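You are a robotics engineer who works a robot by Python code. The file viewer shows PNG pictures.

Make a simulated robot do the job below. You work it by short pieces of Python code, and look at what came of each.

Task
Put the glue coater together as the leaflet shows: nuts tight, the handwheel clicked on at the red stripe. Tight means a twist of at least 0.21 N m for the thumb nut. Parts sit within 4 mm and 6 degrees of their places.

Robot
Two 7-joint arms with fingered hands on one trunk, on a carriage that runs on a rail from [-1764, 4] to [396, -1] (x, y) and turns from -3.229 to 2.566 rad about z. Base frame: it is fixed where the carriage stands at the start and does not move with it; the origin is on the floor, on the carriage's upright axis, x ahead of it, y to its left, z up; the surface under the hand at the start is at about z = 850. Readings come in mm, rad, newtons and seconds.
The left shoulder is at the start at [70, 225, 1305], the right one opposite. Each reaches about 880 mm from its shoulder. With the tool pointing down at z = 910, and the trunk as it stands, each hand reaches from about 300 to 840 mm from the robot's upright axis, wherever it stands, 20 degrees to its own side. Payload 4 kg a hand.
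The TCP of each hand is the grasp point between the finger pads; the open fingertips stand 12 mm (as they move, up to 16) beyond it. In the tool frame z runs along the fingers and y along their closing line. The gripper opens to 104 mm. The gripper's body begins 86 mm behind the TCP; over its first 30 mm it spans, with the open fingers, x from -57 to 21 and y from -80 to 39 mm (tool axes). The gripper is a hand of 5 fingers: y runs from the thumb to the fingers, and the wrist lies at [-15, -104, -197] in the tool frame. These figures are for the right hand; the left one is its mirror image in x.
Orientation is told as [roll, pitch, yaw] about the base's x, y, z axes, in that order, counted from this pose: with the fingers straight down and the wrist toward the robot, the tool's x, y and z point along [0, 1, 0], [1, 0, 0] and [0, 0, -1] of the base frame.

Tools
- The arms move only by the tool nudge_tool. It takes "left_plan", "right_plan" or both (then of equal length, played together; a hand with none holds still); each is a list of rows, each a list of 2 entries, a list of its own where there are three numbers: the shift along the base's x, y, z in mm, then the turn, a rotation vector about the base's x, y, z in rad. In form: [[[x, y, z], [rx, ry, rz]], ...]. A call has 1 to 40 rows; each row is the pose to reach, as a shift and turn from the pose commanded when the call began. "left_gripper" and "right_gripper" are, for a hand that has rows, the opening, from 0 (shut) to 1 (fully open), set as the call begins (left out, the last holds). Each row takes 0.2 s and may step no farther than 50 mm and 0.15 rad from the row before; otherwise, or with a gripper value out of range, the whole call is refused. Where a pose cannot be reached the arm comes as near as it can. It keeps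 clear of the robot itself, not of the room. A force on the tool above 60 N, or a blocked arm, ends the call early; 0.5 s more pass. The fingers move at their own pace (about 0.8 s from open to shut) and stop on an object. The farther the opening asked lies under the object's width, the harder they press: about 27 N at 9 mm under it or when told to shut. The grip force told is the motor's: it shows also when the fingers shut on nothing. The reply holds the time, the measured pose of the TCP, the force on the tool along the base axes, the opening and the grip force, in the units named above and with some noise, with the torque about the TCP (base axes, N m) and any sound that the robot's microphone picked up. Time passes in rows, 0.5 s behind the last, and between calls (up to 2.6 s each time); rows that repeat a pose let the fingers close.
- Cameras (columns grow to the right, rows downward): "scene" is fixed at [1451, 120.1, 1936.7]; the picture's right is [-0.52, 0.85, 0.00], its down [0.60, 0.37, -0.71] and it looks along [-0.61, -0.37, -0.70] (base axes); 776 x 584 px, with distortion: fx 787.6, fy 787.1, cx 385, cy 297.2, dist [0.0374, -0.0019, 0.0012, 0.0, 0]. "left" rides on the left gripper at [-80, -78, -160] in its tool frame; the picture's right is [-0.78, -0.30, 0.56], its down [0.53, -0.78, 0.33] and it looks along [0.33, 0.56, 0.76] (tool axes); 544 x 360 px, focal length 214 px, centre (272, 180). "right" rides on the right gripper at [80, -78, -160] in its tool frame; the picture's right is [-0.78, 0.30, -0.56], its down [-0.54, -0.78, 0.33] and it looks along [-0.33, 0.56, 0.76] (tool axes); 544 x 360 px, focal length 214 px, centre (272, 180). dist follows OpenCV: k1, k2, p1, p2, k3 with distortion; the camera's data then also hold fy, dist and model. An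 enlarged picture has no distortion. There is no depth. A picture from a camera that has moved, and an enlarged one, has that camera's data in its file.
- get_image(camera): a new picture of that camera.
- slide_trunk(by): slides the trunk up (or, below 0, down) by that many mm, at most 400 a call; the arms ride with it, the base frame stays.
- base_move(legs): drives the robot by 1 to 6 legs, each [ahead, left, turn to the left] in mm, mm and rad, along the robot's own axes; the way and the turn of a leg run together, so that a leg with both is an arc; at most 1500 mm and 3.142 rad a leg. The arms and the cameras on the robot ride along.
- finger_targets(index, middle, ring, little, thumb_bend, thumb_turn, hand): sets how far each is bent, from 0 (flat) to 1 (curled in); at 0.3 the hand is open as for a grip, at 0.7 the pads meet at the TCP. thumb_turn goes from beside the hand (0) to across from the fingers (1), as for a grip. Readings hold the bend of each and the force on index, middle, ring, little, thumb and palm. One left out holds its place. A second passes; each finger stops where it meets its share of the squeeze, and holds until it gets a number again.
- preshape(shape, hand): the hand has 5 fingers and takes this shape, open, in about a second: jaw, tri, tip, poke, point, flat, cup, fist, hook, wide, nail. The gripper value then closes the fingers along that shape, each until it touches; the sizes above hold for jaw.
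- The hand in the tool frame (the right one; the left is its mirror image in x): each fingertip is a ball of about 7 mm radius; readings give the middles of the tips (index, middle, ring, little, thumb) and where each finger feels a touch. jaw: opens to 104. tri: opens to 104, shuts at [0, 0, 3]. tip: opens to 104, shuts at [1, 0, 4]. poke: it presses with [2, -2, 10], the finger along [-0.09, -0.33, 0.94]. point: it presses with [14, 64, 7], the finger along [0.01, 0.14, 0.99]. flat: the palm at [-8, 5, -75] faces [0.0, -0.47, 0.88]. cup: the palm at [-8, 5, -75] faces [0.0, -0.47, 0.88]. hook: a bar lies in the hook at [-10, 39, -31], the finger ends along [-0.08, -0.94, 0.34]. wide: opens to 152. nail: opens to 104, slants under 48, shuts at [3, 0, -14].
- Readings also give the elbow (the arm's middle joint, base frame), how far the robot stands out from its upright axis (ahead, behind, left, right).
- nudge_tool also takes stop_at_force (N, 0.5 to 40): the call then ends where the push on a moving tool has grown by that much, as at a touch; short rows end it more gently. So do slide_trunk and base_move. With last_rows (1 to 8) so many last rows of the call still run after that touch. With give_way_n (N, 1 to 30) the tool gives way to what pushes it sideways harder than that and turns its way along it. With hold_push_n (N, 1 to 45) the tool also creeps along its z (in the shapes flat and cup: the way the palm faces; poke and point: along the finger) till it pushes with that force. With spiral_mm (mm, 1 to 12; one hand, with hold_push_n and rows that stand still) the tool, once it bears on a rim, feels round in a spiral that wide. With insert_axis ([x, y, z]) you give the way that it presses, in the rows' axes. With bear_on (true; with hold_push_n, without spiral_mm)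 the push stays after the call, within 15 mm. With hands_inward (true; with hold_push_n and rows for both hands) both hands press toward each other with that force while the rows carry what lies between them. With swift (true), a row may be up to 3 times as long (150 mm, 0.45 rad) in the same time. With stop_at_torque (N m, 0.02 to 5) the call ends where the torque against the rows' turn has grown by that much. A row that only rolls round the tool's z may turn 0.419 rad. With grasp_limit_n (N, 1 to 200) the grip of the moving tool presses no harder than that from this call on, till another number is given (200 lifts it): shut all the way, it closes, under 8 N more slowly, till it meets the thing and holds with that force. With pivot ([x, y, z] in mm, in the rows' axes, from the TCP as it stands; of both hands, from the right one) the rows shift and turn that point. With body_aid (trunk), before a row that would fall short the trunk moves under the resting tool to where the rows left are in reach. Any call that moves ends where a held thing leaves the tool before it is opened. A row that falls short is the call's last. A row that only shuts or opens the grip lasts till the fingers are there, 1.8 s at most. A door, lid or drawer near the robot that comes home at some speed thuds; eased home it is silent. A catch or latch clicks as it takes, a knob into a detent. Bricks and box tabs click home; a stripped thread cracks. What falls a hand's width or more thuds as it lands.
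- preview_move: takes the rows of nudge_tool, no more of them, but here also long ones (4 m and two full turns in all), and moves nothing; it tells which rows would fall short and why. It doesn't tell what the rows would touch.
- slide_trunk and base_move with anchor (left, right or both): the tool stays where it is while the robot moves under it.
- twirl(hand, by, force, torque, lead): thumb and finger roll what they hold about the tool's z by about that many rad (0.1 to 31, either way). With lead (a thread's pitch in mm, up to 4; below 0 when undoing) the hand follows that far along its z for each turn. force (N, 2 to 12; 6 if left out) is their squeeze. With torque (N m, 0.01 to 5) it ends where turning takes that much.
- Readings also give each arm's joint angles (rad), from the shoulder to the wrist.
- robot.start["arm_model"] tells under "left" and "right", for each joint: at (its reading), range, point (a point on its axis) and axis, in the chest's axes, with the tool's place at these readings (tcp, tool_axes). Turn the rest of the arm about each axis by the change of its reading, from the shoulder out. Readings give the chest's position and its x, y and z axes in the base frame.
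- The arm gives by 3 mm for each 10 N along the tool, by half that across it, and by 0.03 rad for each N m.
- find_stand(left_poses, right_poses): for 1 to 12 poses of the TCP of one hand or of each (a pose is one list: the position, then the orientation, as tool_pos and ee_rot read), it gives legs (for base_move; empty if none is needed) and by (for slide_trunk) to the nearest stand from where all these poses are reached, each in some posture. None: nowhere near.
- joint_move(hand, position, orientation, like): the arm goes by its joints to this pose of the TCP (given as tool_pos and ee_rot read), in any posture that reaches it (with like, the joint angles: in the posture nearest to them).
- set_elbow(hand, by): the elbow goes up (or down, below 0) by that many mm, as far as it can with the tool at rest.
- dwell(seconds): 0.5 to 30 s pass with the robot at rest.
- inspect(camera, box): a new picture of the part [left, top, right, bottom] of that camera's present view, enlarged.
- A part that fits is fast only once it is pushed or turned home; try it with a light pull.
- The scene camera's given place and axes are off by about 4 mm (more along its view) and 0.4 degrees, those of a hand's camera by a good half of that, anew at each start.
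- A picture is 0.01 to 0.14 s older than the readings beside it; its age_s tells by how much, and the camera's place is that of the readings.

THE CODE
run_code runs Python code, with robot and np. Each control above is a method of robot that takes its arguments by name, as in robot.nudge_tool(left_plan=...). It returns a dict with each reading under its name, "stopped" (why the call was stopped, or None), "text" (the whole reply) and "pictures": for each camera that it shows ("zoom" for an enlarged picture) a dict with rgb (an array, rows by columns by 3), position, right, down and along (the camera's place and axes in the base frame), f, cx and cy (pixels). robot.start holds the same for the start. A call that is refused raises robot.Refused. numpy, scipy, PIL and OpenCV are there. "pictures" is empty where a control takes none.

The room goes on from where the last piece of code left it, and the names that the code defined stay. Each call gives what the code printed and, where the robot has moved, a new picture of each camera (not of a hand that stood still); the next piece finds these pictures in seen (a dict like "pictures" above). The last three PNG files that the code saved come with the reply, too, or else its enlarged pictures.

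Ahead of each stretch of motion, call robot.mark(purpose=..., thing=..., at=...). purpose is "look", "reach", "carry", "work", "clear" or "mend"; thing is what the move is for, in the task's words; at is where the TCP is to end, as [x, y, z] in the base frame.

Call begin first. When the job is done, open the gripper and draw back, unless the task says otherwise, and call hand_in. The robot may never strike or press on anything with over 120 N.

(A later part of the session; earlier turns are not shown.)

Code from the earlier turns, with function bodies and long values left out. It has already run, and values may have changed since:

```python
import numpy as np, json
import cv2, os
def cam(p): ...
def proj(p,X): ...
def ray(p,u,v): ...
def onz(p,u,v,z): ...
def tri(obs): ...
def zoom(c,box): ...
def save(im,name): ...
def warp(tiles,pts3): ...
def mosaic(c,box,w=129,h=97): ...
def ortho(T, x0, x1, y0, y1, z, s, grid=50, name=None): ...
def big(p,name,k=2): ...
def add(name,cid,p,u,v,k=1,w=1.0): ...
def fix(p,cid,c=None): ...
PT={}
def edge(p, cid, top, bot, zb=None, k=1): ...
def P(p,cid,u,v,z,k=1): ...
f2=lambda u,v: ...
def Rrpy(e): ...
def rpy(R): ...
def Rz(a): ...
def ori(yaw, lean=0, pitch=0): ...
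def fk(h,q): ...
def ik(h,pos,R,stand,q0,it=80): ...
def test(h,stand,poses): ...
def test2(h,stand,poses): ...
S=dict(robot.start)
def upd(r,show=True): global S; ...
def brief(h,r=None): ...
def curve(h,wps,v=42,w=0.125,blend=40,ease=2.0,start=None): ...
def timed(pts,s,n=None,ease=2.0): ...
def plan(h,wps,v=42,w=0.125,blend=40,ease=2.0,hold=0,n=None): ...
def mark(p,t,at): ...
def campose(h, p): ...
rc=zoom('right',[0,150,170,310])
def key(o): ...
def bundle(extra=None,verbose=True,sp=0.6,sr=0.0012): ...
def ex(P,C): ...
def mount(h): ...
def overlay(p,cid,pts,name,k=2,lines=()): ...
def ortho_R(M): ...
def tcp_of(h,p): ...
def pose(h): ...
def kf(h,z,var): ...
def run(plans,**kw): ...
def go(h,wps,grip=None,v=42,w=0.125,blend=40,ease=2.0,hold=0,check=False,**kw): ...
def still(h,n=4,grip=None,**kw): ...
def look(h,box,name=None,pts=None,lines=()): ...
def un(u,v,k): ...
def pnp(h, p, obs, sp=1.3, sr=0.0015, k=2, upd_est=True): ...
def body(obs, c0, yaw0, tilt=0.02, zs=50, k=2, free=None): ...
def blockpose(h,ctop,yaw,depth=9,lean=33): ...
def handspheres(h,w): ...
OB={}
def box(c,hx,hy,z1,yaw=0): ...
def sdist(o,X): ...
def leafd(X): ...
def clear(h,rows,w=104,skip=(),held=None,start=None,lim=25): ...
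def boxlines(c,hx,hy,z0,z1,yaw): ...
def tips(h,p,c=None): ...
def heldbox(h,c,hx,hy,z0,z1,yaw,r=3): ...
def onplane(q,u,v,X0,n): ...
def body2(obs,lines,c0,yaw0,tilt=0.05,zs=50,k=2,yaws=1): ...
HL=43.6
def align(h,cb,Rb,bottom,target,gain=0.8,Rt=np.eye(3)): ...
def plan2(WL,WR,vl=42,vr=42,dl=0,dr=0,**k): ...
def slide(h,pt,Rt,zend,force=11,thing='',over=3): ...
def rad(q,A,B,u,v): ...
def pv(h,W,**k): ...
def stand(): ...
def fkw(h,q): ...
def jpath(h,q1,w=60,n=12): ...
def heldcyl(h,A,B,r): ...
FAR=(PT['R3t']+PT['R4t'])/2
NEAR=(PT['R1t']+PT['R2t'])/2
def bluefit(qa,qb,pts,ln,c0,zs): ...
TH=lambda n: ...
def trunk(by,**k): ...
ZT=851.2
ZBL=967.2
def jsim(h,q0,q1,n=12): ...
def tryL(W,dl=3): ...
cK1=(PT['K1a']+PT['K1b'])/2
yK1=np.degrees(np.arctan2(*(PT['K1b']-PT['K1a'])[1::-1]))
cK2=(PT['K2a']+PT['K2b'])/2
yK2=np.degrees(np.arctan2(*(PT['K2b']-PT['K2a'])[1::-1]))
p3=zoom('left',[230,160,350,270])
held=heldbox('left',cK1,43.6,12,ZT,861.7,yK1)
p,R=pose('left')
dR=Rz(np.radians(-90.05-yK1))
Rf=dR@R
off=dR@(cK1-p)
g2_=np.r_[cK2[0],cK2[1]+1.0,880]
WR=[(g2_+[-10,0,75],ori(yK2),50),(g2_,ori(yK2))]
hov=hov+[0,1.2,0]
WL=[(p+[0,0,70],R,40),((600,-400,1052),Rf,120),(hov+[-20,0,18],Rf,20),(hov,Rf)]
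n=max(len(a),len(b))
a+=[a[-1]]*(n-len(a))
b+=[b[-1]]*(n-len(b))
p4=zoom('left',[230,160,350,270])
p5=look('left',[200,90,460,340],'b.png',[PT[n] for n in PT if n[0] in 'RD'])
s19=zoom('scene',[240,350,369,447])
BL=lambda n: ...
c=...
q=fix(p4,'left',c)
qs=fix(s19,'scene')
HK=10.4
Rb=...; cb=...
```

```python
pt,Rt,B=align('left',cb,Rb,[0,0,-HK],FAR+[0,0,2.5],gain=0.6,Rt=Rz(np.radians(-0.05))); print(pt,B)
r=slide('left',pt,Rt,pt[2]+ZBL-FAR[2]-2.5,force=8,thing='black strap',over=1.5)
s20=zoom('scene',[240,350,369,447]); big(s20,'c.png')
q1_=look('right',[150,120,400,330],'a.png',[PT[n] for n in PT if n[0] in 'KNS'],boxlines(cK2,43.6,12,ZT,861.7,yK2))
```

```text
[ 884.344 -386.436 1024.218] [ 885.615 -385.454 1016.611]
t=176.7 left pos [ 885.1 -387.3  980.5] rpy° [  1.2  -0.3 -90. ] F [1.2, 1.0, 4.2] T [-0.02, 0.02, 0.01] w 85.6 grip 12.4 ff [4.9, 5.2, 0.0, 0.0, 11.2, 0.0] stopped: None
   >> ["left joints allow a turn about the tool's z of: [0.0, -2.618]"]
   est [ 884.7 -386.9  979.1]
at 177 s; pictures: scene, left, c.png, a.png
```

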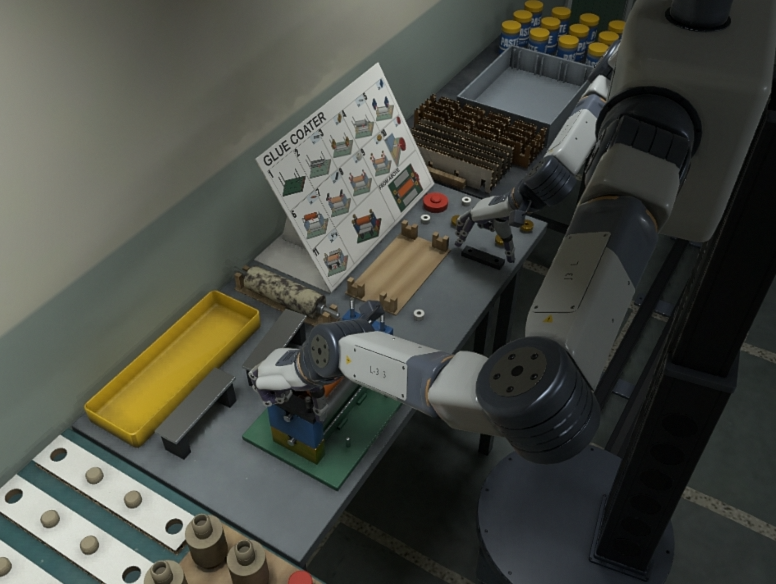

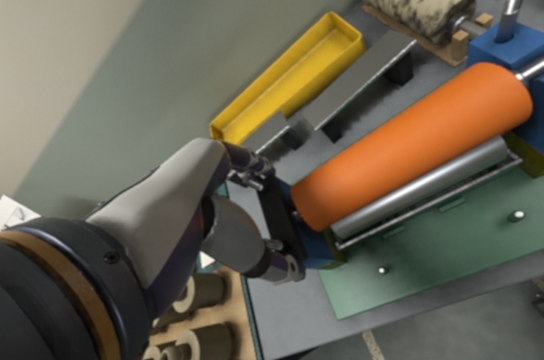

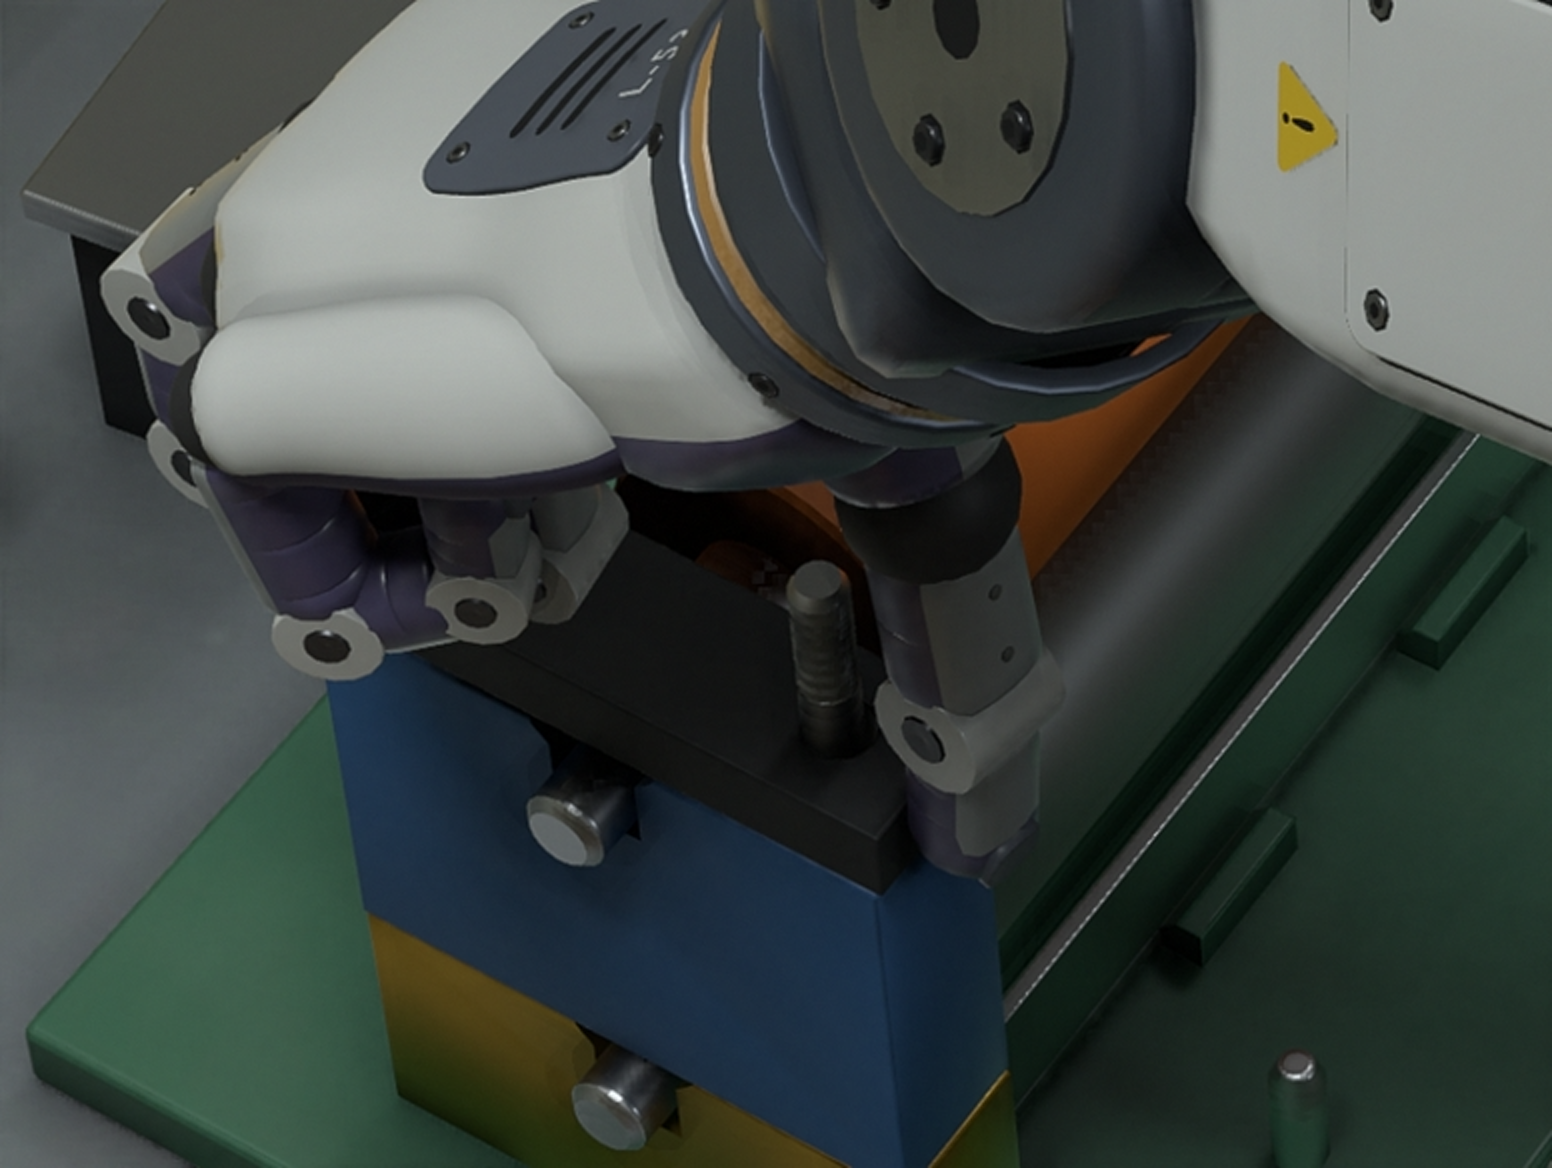

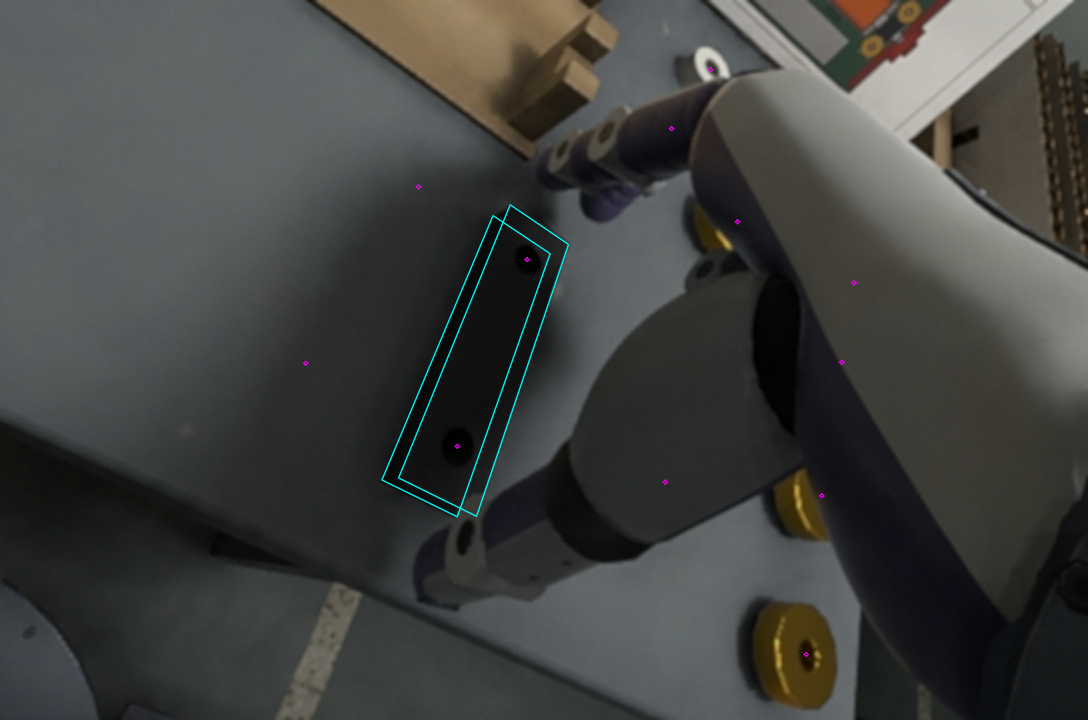

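```python
c=pnp('right',q1_,[(q1_,)+o for o in [('K2a',457,446),('K2b',527,259),('S1',711,67),('N3',808,655)]])
mark('clear','black strap',[884,-387,1050])
r=still('left',1,grip=0.97)
OB['Gfar']=box(FAR,12,44,977.6)
g2_=np.r_[cK2[0],cK2[1]+0.5,862.4]
a=plan('left',[((884,-387,1050),ori(-90))],v=18); b=plan('right',[(g2_,ori(yK2))],v=4); n=max(len(a),len(b)); a+=[a[-1]]*(n-len(a)); b+=[b[-1]]*(n-len(b))
mark('reach','second black strap',g2_)
r=run({'left':(a,None),'right':(b,None)})
r=still('right',4,grip=0.0,grasp_limit_n=12); print(S['right_fingertips'])
q2_=zoom('right',[194,160,314,270]); overlay(q2_,'right',[PT['K2a'],PT['K2b']],'a.png')
heldR=heldbox('right',cK2,43.6,12,ZT,861.7,yK2); del OB['K2']
p,R=pose('right'); dR=Rz(np.radians(-90.1-yK2)); Rf=dR@R; off=dR@(cK2-p)
hov=np.r_[NEAR[:2]-off[:2],NEAR[2]+7+(p[2]-ZT)]; print(hov)
WR=[(p+[0,5,70],R,40),((540,-380,1035),Rf,100),(hov+[-20,0,16],Rf,20),(hov,Rf)]
rows=plan('right',WR,v=38); clear('right',rows,87,held=heldR,skip=('table',)); pv('right',WR+[(hov-[0,0,52],Rf)]);
```

```text
pnp [-0.1  0.2  1.2] [-0.5 -0.1  0.5] res [0.  0.3 0.3 0.1] tcp [ 302.8 -339.9  879.7]
t=182.7 left pos [ 885.2 -387.3  980.8] rpy° [  1.2  -0.1 -90. ] F [0.3, 0.0, 0.2] T [-0.03, 0.01, 0.01] w 97.1 grip 0.0 ff [0.0, 0.1, 0.0, 0.1, 0.1, 0.1] stopped: None
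   >> ["left joints allow a turn about the tool's z of: [0.0, -2.618]"]
   est [ 884.7 -386.9  979.1]
t=184.6 left pos [ 883.9 -387.3 1048.4] rpy° [  0.   -0.1 -90.1] F [-0.3, 0.8, 0.6] T [0.01, 0.01, 0.03] w 96.8 grip 0.1 ff [0.0, 0.0, 0.0, 0.0, 0.1, 0.0] stopped: None
   >> ["left joints allow a turn about the tool's z of: [0.0, -2.443]", "right joints allow a turn about the tool's z of: [1.571, -1.745]"]
   est [ 883.9 -387.2 1049.2]
t=184.6 right pos [ 302.8 -340.7  862.6] rpy° [ -0.2  -0.3 -89.3] F [0.2, -0.8, -0.6] T [-0.01, 0.0, 0.01] w 95.2 grip 0.1 ff [0.0, 0.0, 0.0, 0.1, 0.0, 0.0] stopped: None
   >> ["left joints allow a turn about the tool's z of: [0.0, -2.443]", "right joints allow a turn about the tool's z of: [1.571, -1.745]"]
   est [ 303.2 -341.   862.4]
t=186.3 right pos [ 302.8 -340.7  862.7] rpy° [ -0.2  -0.5 -89.1] F [0.5, 0.5, 0.8] T [-0.04, 0.01, -0.02] w 86.2 grip 11.9 ff [5.4, 5.8, 0.0, 0.0, 11.2, 0.1] stopped: None
   >> ["right joints allow a turn about the tool's z of: [1.571, -1.745]"]
   est [ 303.2 -341.   862.4]
[[8.1, 50.0, 3.1], [-8.8, 50.6, 4.3], [-25.1, -6.6, -63.0], [-35.9, -7.2, -67.9], [-0.2, -48.2, 3.5]]
[ 674.808 -386.661 1028.095]
clearance {'R1': (7.3, 'row15.0', 'held'), 'R2': (7.4, 'row15.0', 'held'), 'cradle-': (4.8, 'row0.0', (9, 55, -22))}
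15 every row is in reach
at 186 s; pictures: scene, right, left, a.png
```

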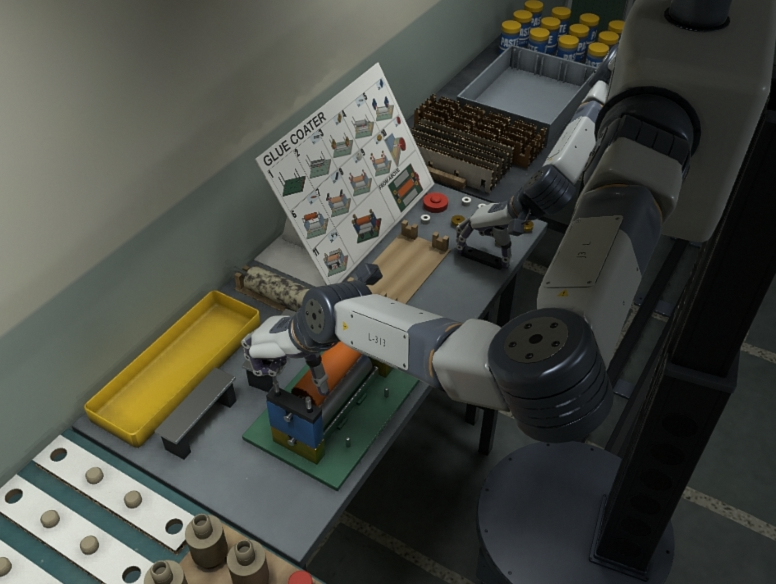

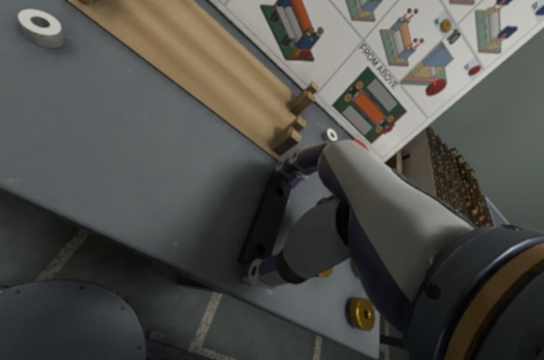

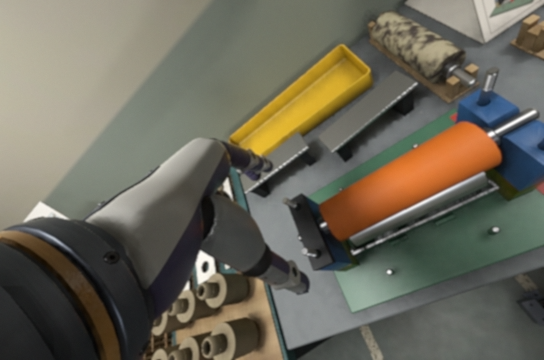

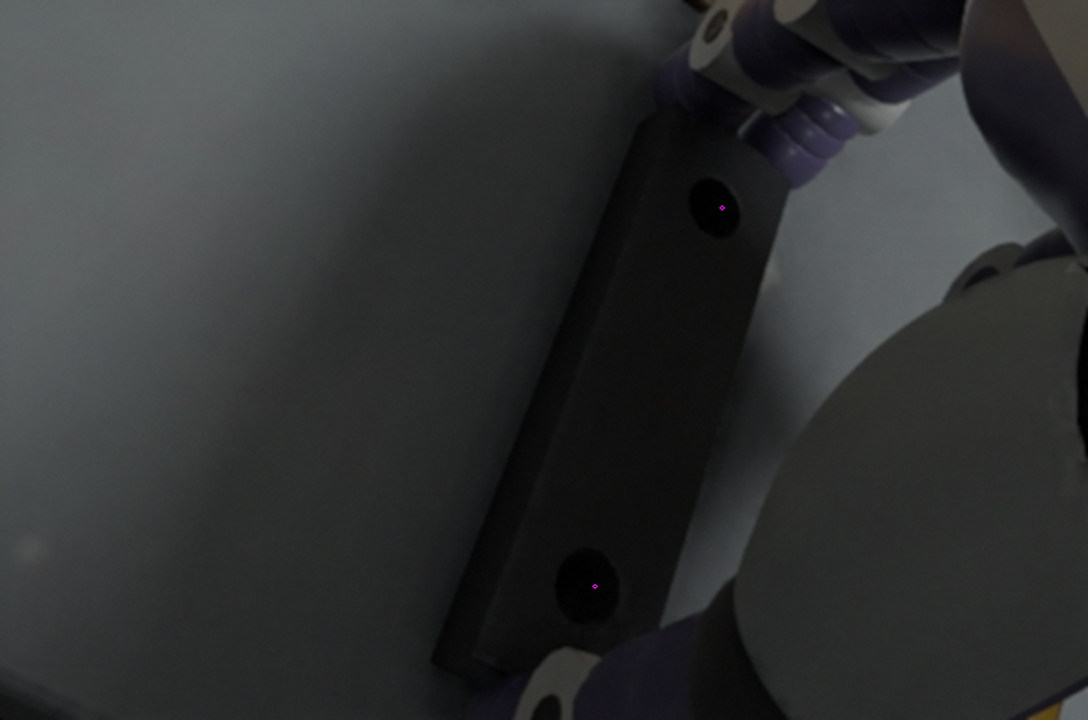

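```python
hov=hov+[-0.3,0,0]
WR=[(p+[0,5,70],R,40),((540,-380,1035),Rf,100),(hov+[-20,0,16],Rf,20),(hov,Rf)]
a,b=plan2([((925,-385,1050),ori(-90))],WR,vl=10,vr=38)
txt=robot.preview_move(left_plan=a,right_plan=b)['text']; print(txt[:100])
if 'every row' in txt:
    mark('carry','second black strap',hov)
    r=run({'left':(a,None),'right':(b,None)}); print(S['right_joint angles'])
    q4_=zoom('right',[194,160,314,270]); overlay(q4_,'right',[PT['R1t'],PT['R2t']],'a.png')
    q5_=look('right',[20,90,320,340],'b.png',[PT[n] for n in PT if n[0] in 'RD'])
    s21=zoom('scene',[315,260,444,357]); big(s21,'c.png')
```

```text
every row is in reach
left fingertips at the last pose, as now bent (base frame): [[916.0, -442.0, 1
t=190.6 left pos [ 924.4 -383.2 1049.2] rpy° [  0.   -0.1 -90.1] F [-1.2, -0.2, -0.3] T [0.01, 0.01, 0.02] w 96.8 grip 0.0 ff [0.0, 0.0, 0.0, 0.0, 0.1, 0.0] stopped: None
   >> ["left joints allow a turn about the tool's z of: [0.0, -2.618]", "right joints allow a turn about the tool's z of: [0.0, -2.793]"]
   est [ 924.7 -384.2 1049.6]
t=190.6 right pos [ 674.6 -386.5 1028.6] rpy° [  0.2  -0.2 -90.2] F [-0.5, -0.4, -0.8] T [-0.03, 0.01, -0.02] w 83.3 grip 11.9 ff [5.5, 5.2, 0.1, 0.1, 10.8, 0.0] stopped: None
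   >> ["left joints allow a turn about the tool's z of: [0.0, -2.618]", "right joints allow a turn about the tool's z of: [0.0, -2.793]"]
   est [ 674.6 -386.6 1028.4]
[0.997, -0.302, -1.574, 1.398, 0.361, -1.789, 1.756]
at 191 s; pictures: scene, right, left, a.png, b.png, c.png
```

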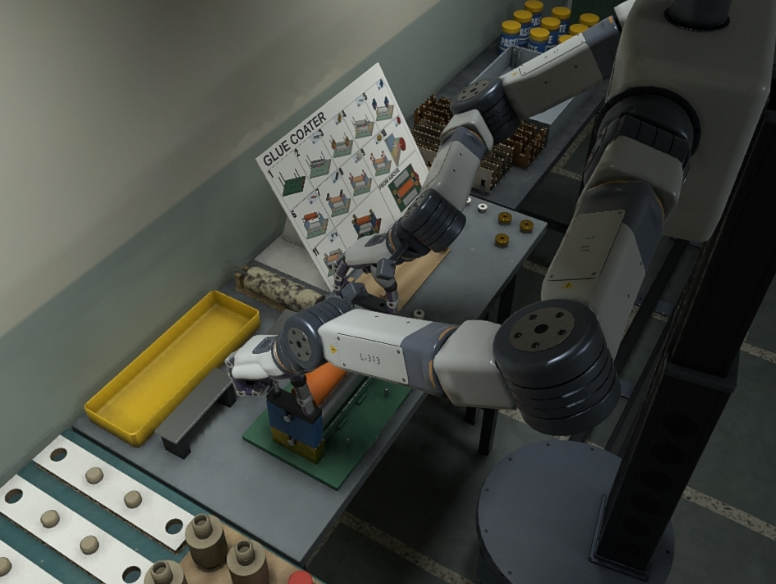

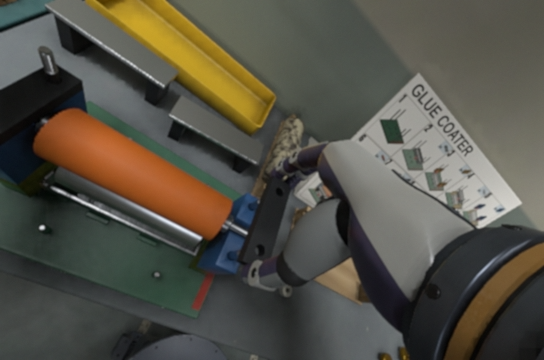

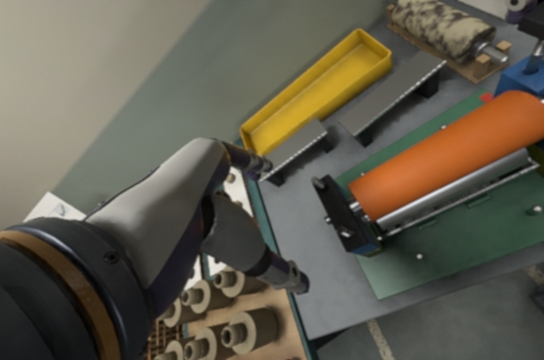

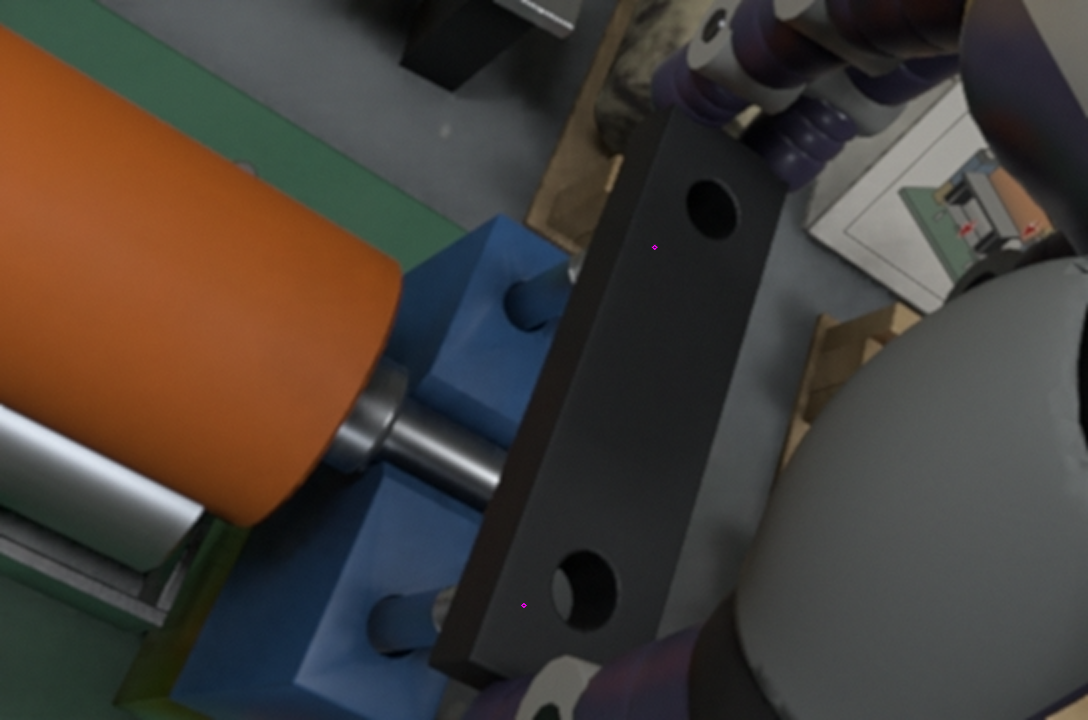

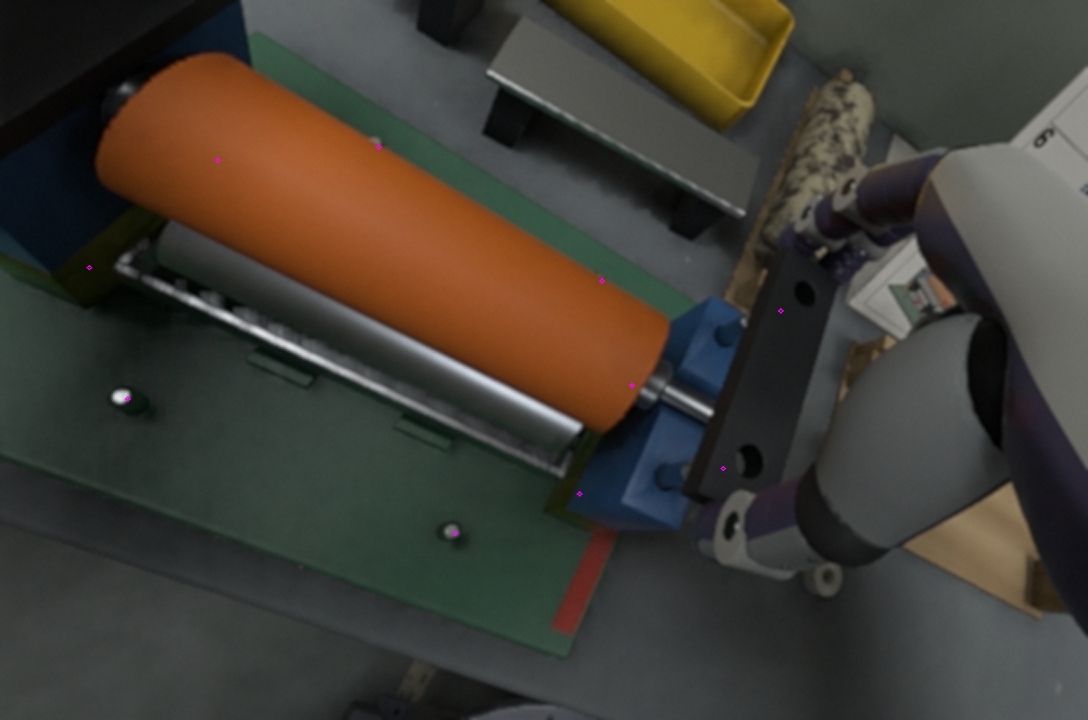

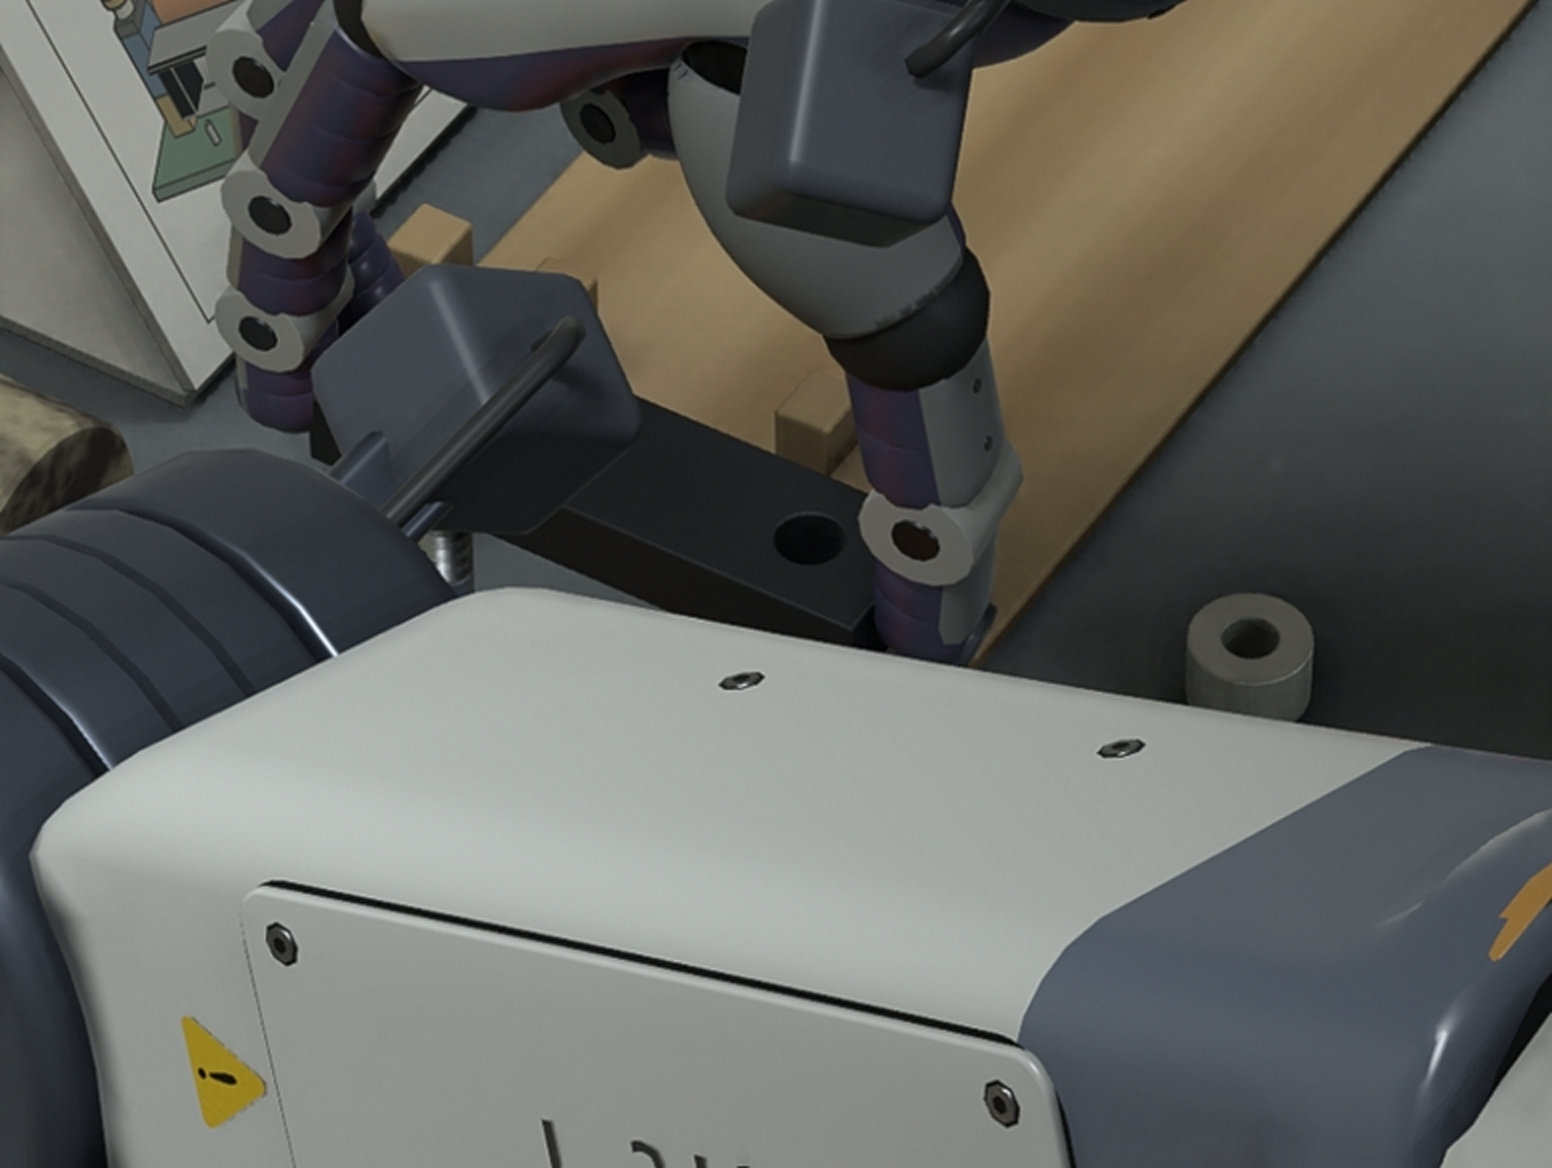

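```python
c=pnp('right',q5_,[(q5_,'D1t',451,531),(q5_,'D3t',121,397),(q5_,'S0',824,580),(q4_,BL('R1t'),396,624),(q4_,BL('R2t'),529,304),(q4_,TH('R1t'),455,612)],upd_est=False)
q=fix(q4_,'right',c); qs=fix(s21,'scene')
cb,Rb=body2([(q,(0,-30,0),713,209),(q,(0,30,0),586,590),(q,(12,HL,-HK),429,665),(q,(12,HL,0),469,660),(qs,(0,30,0),808,538),(qs,(12,HL,0),854,629)],
 [(q,(-12,-40,0),(-12,40,0),783,215),(q,(-12,-40,0),(-12,40,0),658,635),(qs,(-12,-40,0),(-12,40,0),700,423),(qs,(12,-40,-HK),(12,40,-HK),600,582)],[675,-387,1027.5],0,zs=0.7)
print('hole bottoms',cb+Rb@[0,30,-HK],cb+Rb@[0,-30,-HK],'rods',PT['R1t'],PT['R2t'])
```

```text
pnp [-0.9  1.1  0.6] [ 1.8  4.3 -3.3] res [0.3 0.6 1.9 0.6 1.2 0.6] tcp [ 676.4 -386.  1026.7]
body [ 675.3 -387.  1026.9] tilt° [-0.42 -0.51] yaw° 0.74 sd [0.2 0.2 0.3] [0.3 0.7 0.2] res [-0.2  0.  -0.   0.2  0.2 -0.2  0.  -0.   0.2  0.3 -0.4  0.2 -0.3 -0.1  0.1  0.7 -0.  -0.  -0.2]
hole bottoms [ 675.016 -357.077 1016.304] [ 675.792 -417.071 1016.746] rods [ 675.003 -357.319 1009.785] [ 674.874 -417.211 1009.907]
at 191 s; pictures: none, as the robot has not moved
```

```python
c=pnp('right',q5_,[(q5_,'D1t',451,531),(q5_,'D3t',121,397),(q4_,BL('R1t'),396,624),(q4_,BL('R2t'),529,304)],upd_est=False)
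q=fix(q4_,'right',c)
cb2,Rb2=body2([(q,(0,-30,0),713,209),(q,(0,30,0),586,590),(q,(12,HL,-HK),429,665),(q,(12,HL,0),469,660),(qs,(0,30,0),808,538),(qs,(12,HL,0),854,629)],
 [(q,(-12,-40,0),(-12,40,0),783,215),(q,(-12,-40,0),(-12,40,0),658,635),(qs,(-12,-40,0),(-12,40,0),700,423),(qs,(12,-40,-HK),(12,40,-HK),600,582)],[675,-387,1027.5],0,zs=0.7)
print('hole bottoms',cb2+Rb2@[0,30,-HK],cb2+Rb2@[0,-30,-HK])
if np.linalg.norm(cb2-cb)<1.5:
    pt,Rt,B=align('right',cb2,Rb2,[0,0,-HK],NEAR+[0,0,2.5],gain=0.5,Rt=Rz(np.radians(-0.1))); print(pt,B)
    r=slide('right',pt,Rt,pt[2]+ZBL-NEAR[2]-2.5,force=8,thing='second black strap',over=1.0)
    q6_=look('right',[150,140,340,310],'b.png',[PT[n] for n in PT if n[0] in 'RD'])
```

```text
pnp [-0.4  1.4  2.2] [-0.4  0.6  0.2] res [0.7 0.4 0.2 0.5] tcp [ 675.3 -386.8 1025.7]
body [ 675.6 -386.5 1027. ] tilt° [ 0.68 -0.79] yaw° 0.14 sd [0.2 0.2 0.3] [0.3 0.7 0.2] res [-0.1 -0.1  0.   0.2  0.  -0.  -0.  -0.1  0.3  0.3 -0.5  0.1 -0.2  0.2 -0.1  0.5  0.  -0.1 -0.1]
hole bottoms [ 675.64  -356.408 1016.957] [ 675.795 -416.403 1016.244]
[ 673.859 -387.358 1024.123] [ 675.718 -386.405 1016.6  ]
t=193.6 right pos [ 673.4 -386.7  980.1] rpy° [ -0.1  -0.9 -90.1] F [0.0, -0.9, 5.0] T [-0.02, 0.03, -0.01] w 82.7 grip 12.3 ff [5.2, 5.5, 0.1, 0.1, 10.7, 0.0] stopped: None
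   >> ["right joints allow a turn about the tool's z of: [0.0, -1.571]"]
   est [ 673.6 -387.   979. ]
at 194 s; pictures: scene, right, b.png
```

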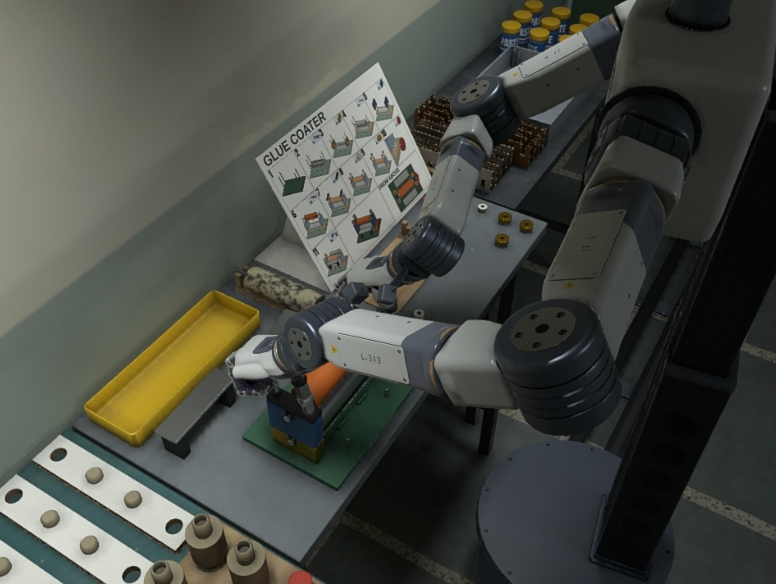

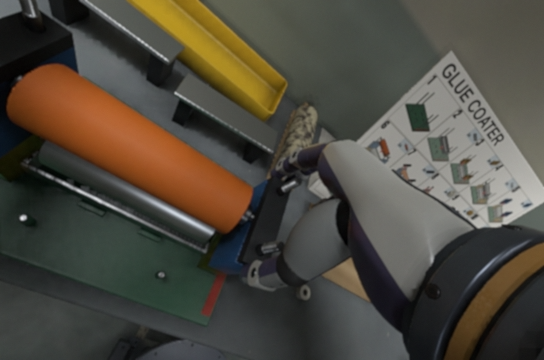

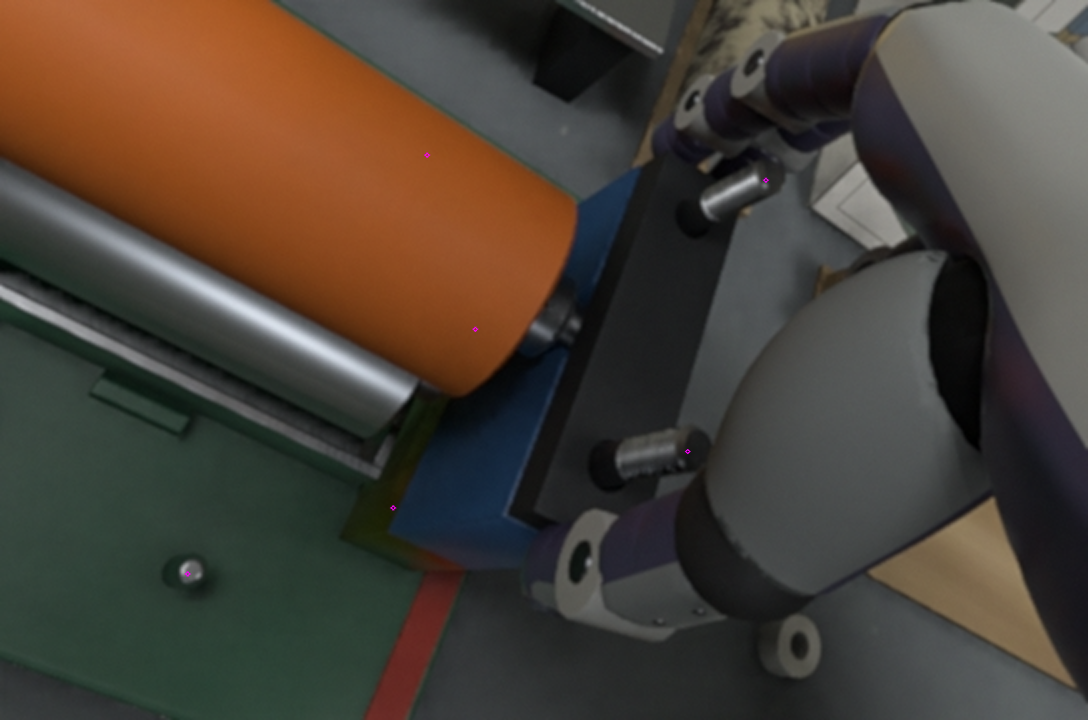

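```python
sx=zoom('scene',[400,85,560,215]); big(sx,'a.png')
save(cv2.resize(rc['rgb'],None,fx=2,fy=2),'b.png')
```

```text
at 194 s; pictures: a.png, b.png
```

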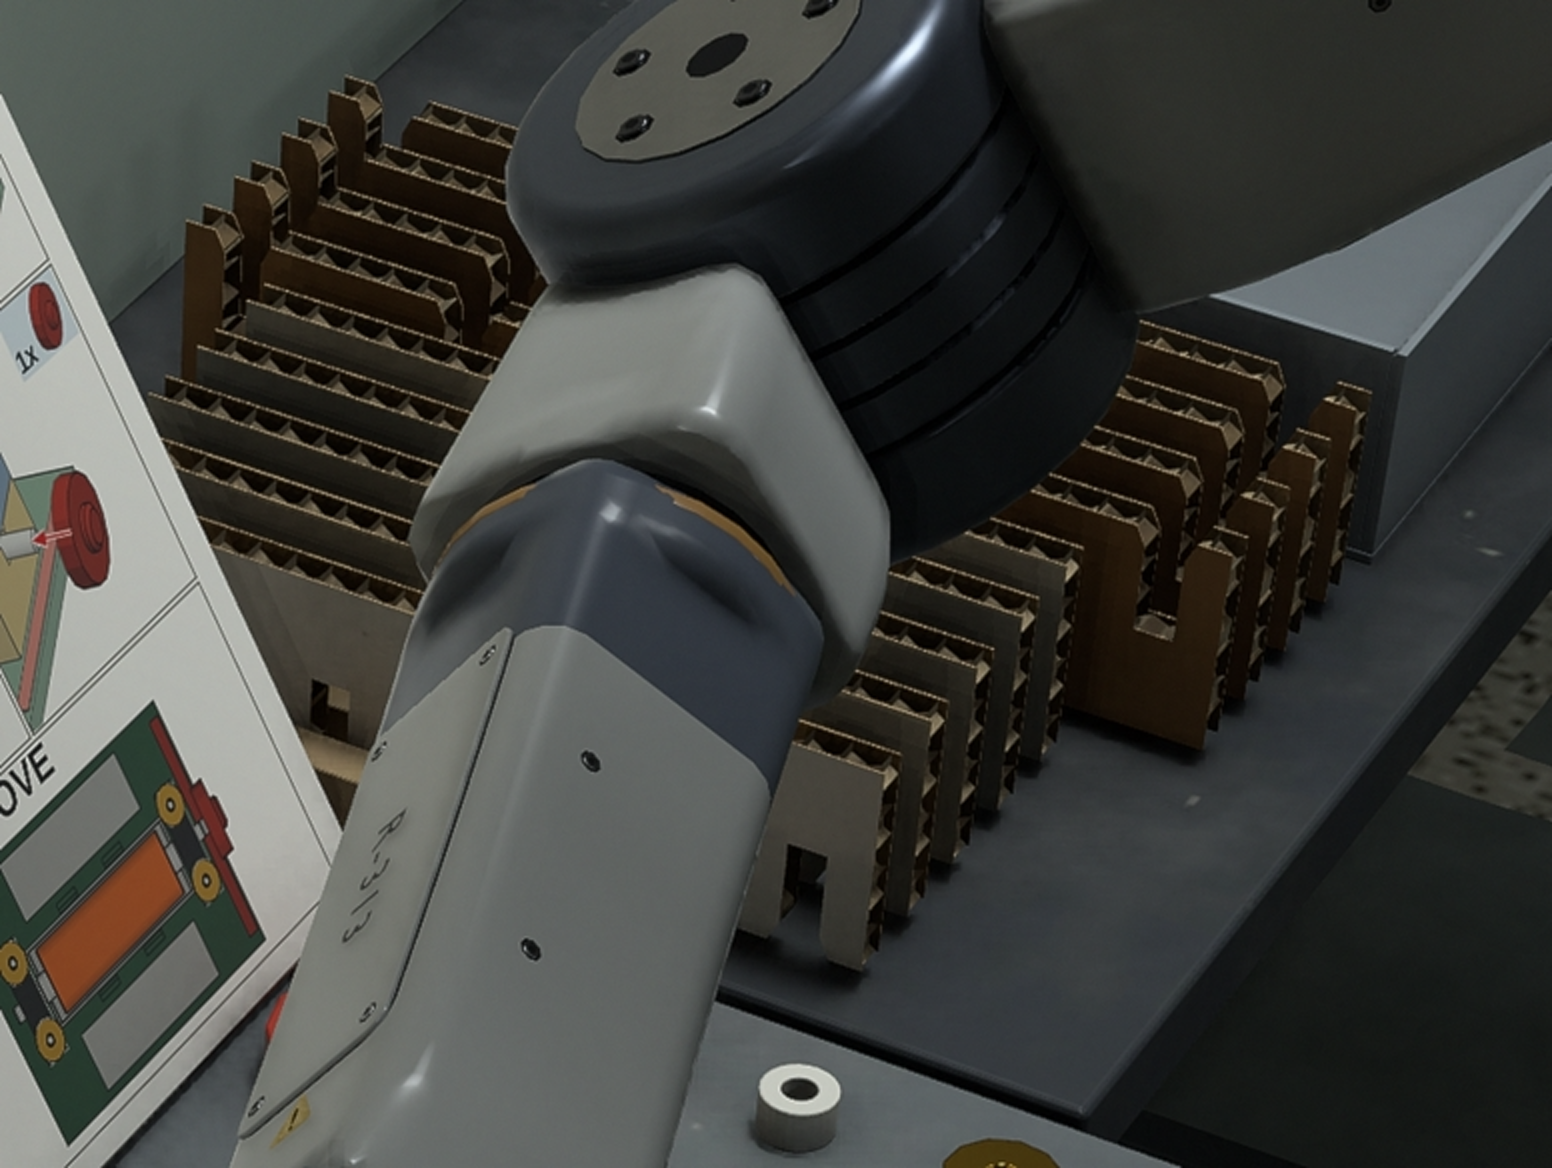

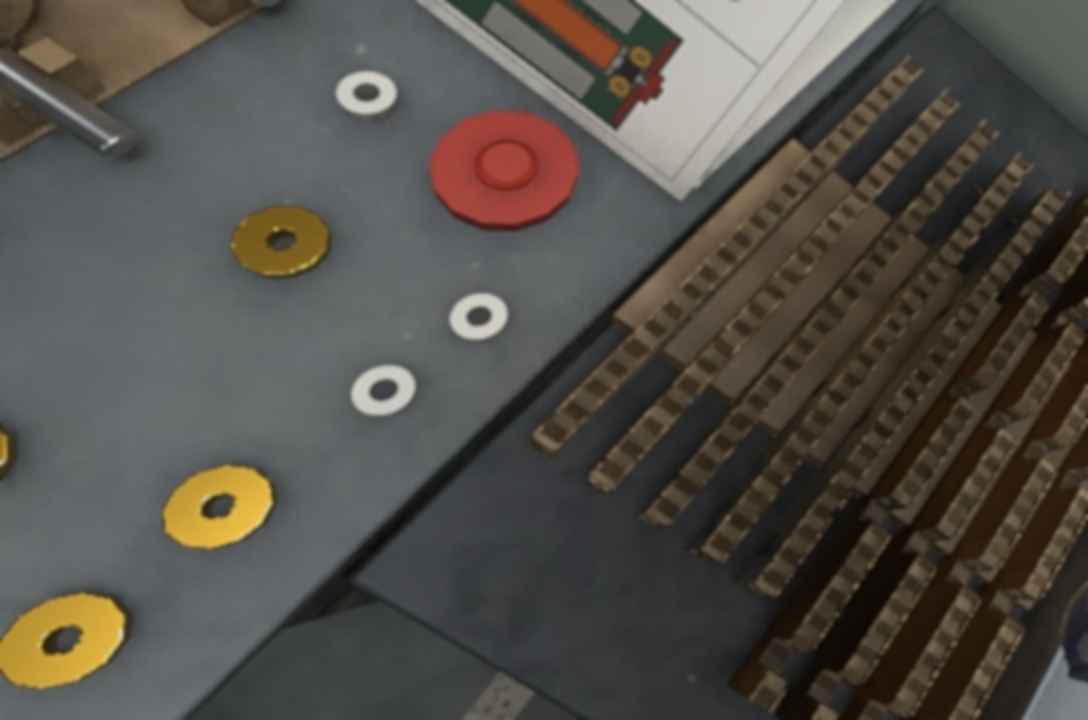

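```python
X,res=tri([(fix(sx,'scene'),*un(884,773,2)),(fix(rc,'right'),*un(532,436,2))]); print(X,res)
OB['card']=box((X[0]-100,X[1]-125),100,128,X[2]+3); OB['cardstand']=box((X[0]+8,-520),12,65,872)
OB['Gnear']=box(NEAR,12,44,977.6)
for n in ('S0','S1','S2','S3'): OB[n]=('cyl',PT[n][:2],9.6,861.7)
for n in ('N0','N1','N2','N3'): OB[n]=('cyl',PT[n][:2],14.3,864)
OB['W']=('cyl',PT['Wb'][:2],28,866); OB['Wb']=('cyl',PT['Wb'][:2],10,871); print(PT['Wb'])
def at(h,p,R,w,skip=(),lim=15): clear(h,[[[0,0,0],[0,0,0]]],w,skip=skip+('table',),start=(np.array(p,float),R),lim=lim)
for h,n in (('right','S3'),('right','S2'),('left','S1'),('left','S0')):
    for yaw in (-45,-60,-90,-120,-135):
        print(h,n,yaw,end=' '); at(h,np.r_[PT[n][:2],862.5],ori(yaw),32,(n,))
```

```text
[  97.653 -426.434  915.62 ] [np.float64(0.4511216504944058), np.float64(0.4511216504943246)]
[ 194.692 -512.597  870.627]
right S3 -45 clearance {'S2': (4.4, 'row0.0', (-10, 23, 4))}
right S3 -60 clearance {'S2': (-0.0, 'row1.0', (-10, 23, 4))}
right S3 -90 clearance {'card': (5.4, 'row1.0', (-42, 12, -50)), 'S2': (1.8, 'row0.0', (-10, 23, 4)), 'N2': (12.5, 'row0.0', (0, -23, 3))}
right S3 -120 clearance {'card': (13.0, 'row1.0', (-42, 12, -50)), 'cardstand': (11.9, 'row0.0', (-10, 35, -22)), 'S2': (0.4, 'row1.0', (7, 23, 4))}
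right S3 -135 clearance {'card': (10.9, 'row1.0', (-9, 44, -50)), 'cardstand': (14.7, 'row0.0', (9, 35, -22)), 'S2': (3.9, 'row0.0', (7, 23, 4))}
right S2 -45 clearance {'card': (3.2, 'row1.0', (0, -55, -60)), 'S3': (13.3, 'row0.0', (0, -23, 3)), 'W': (8.3, 'row1.0', (-10, 35, -22))}
right S2 -60 clearance {'card': (13.5, 'row1.0', (-42, 12, -50)), 'S3': (7.5, 'row0.0', (0, -23, 3)), 'W': (8.4, 'row1.0', (9, 35, -22))}
right S2 -90 clearance {'card': (1.9, 'row1.0', (-42, 12, -50)), 'S3': (0.0, 'row0.0', (0, -23, 3)), 'W': (10.1, 'row0.0', (9, 35, -22))}
right S2 -120 clearance {'card': (1.5, 'row1.0', (-42, 12, -50)), 'cardstand': (4.8, 'row0.0', (-10, 35, -22)), 'S3': (4.2, 'row0.0', (0, -23, 3))}
right S2 -135 clearance {'card': (5.7, 'row1.0', (-42, 12, -50)), 'cardstand': (2.1, 'row0.0', (-10, 35, -22)), 'S3': (9.5, 'row1.0', (0, -23, 3))}
left S1 -45 clearance {'cradle-': (12.9, 'row0.0', (10, 35, -22)), 'W': (14.7, 'row1.0', (0, -23, 3)), 'leaf': (9.3, 'row0.0', (-7, 23, 4))}
left S1 -60 clearance {'cradle-': (10.8, 'row0.0', (42, 12, -50)), 'leaf': (7.5, 'row1.0', (-7, 23, 4))}
left S1 -90 clearance {'cradle-': (11.1, 'row1.0', (42, 12, -50)), 'leaf': (7.8, 'row0.0', (-7, 23, 4))}
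left S1 -120 clearance {'W': (8.7, 'row1.0', (-7, 23, 4)), 'leaf': (6.2, 'row1.0', (10, 23, 4))}
left S1 -135 clearance {'W': (4.4, 'row0.0', (-7, 23, 4)), 'Wb': (14.8, 'row1.0', (-9, 35, -22)), 'leaf': (7.5, 'row0.0', (10, 23, 4))}
left S0 -45 clearance {'cradle+': (-2.7, 'row1.0', (-9, 35, -22))}
left S0 -60 clearance {'cradle+': (-6.4, 'row1.0', (-9, 35, -22))}
left S0 -90 clearance {'cradle+': (-6.6, 'row1.0', (10, 35, -22))}
left S0 -120 clearance {'cradle+': (5.0, 'row0.0', (10, 35, -22))}
left S0 -135 clearance {'cradle+': (4.6, 'row0.0', (27, 15, -45))}
at 194 s; pictures: none, as the robot has not moved
```

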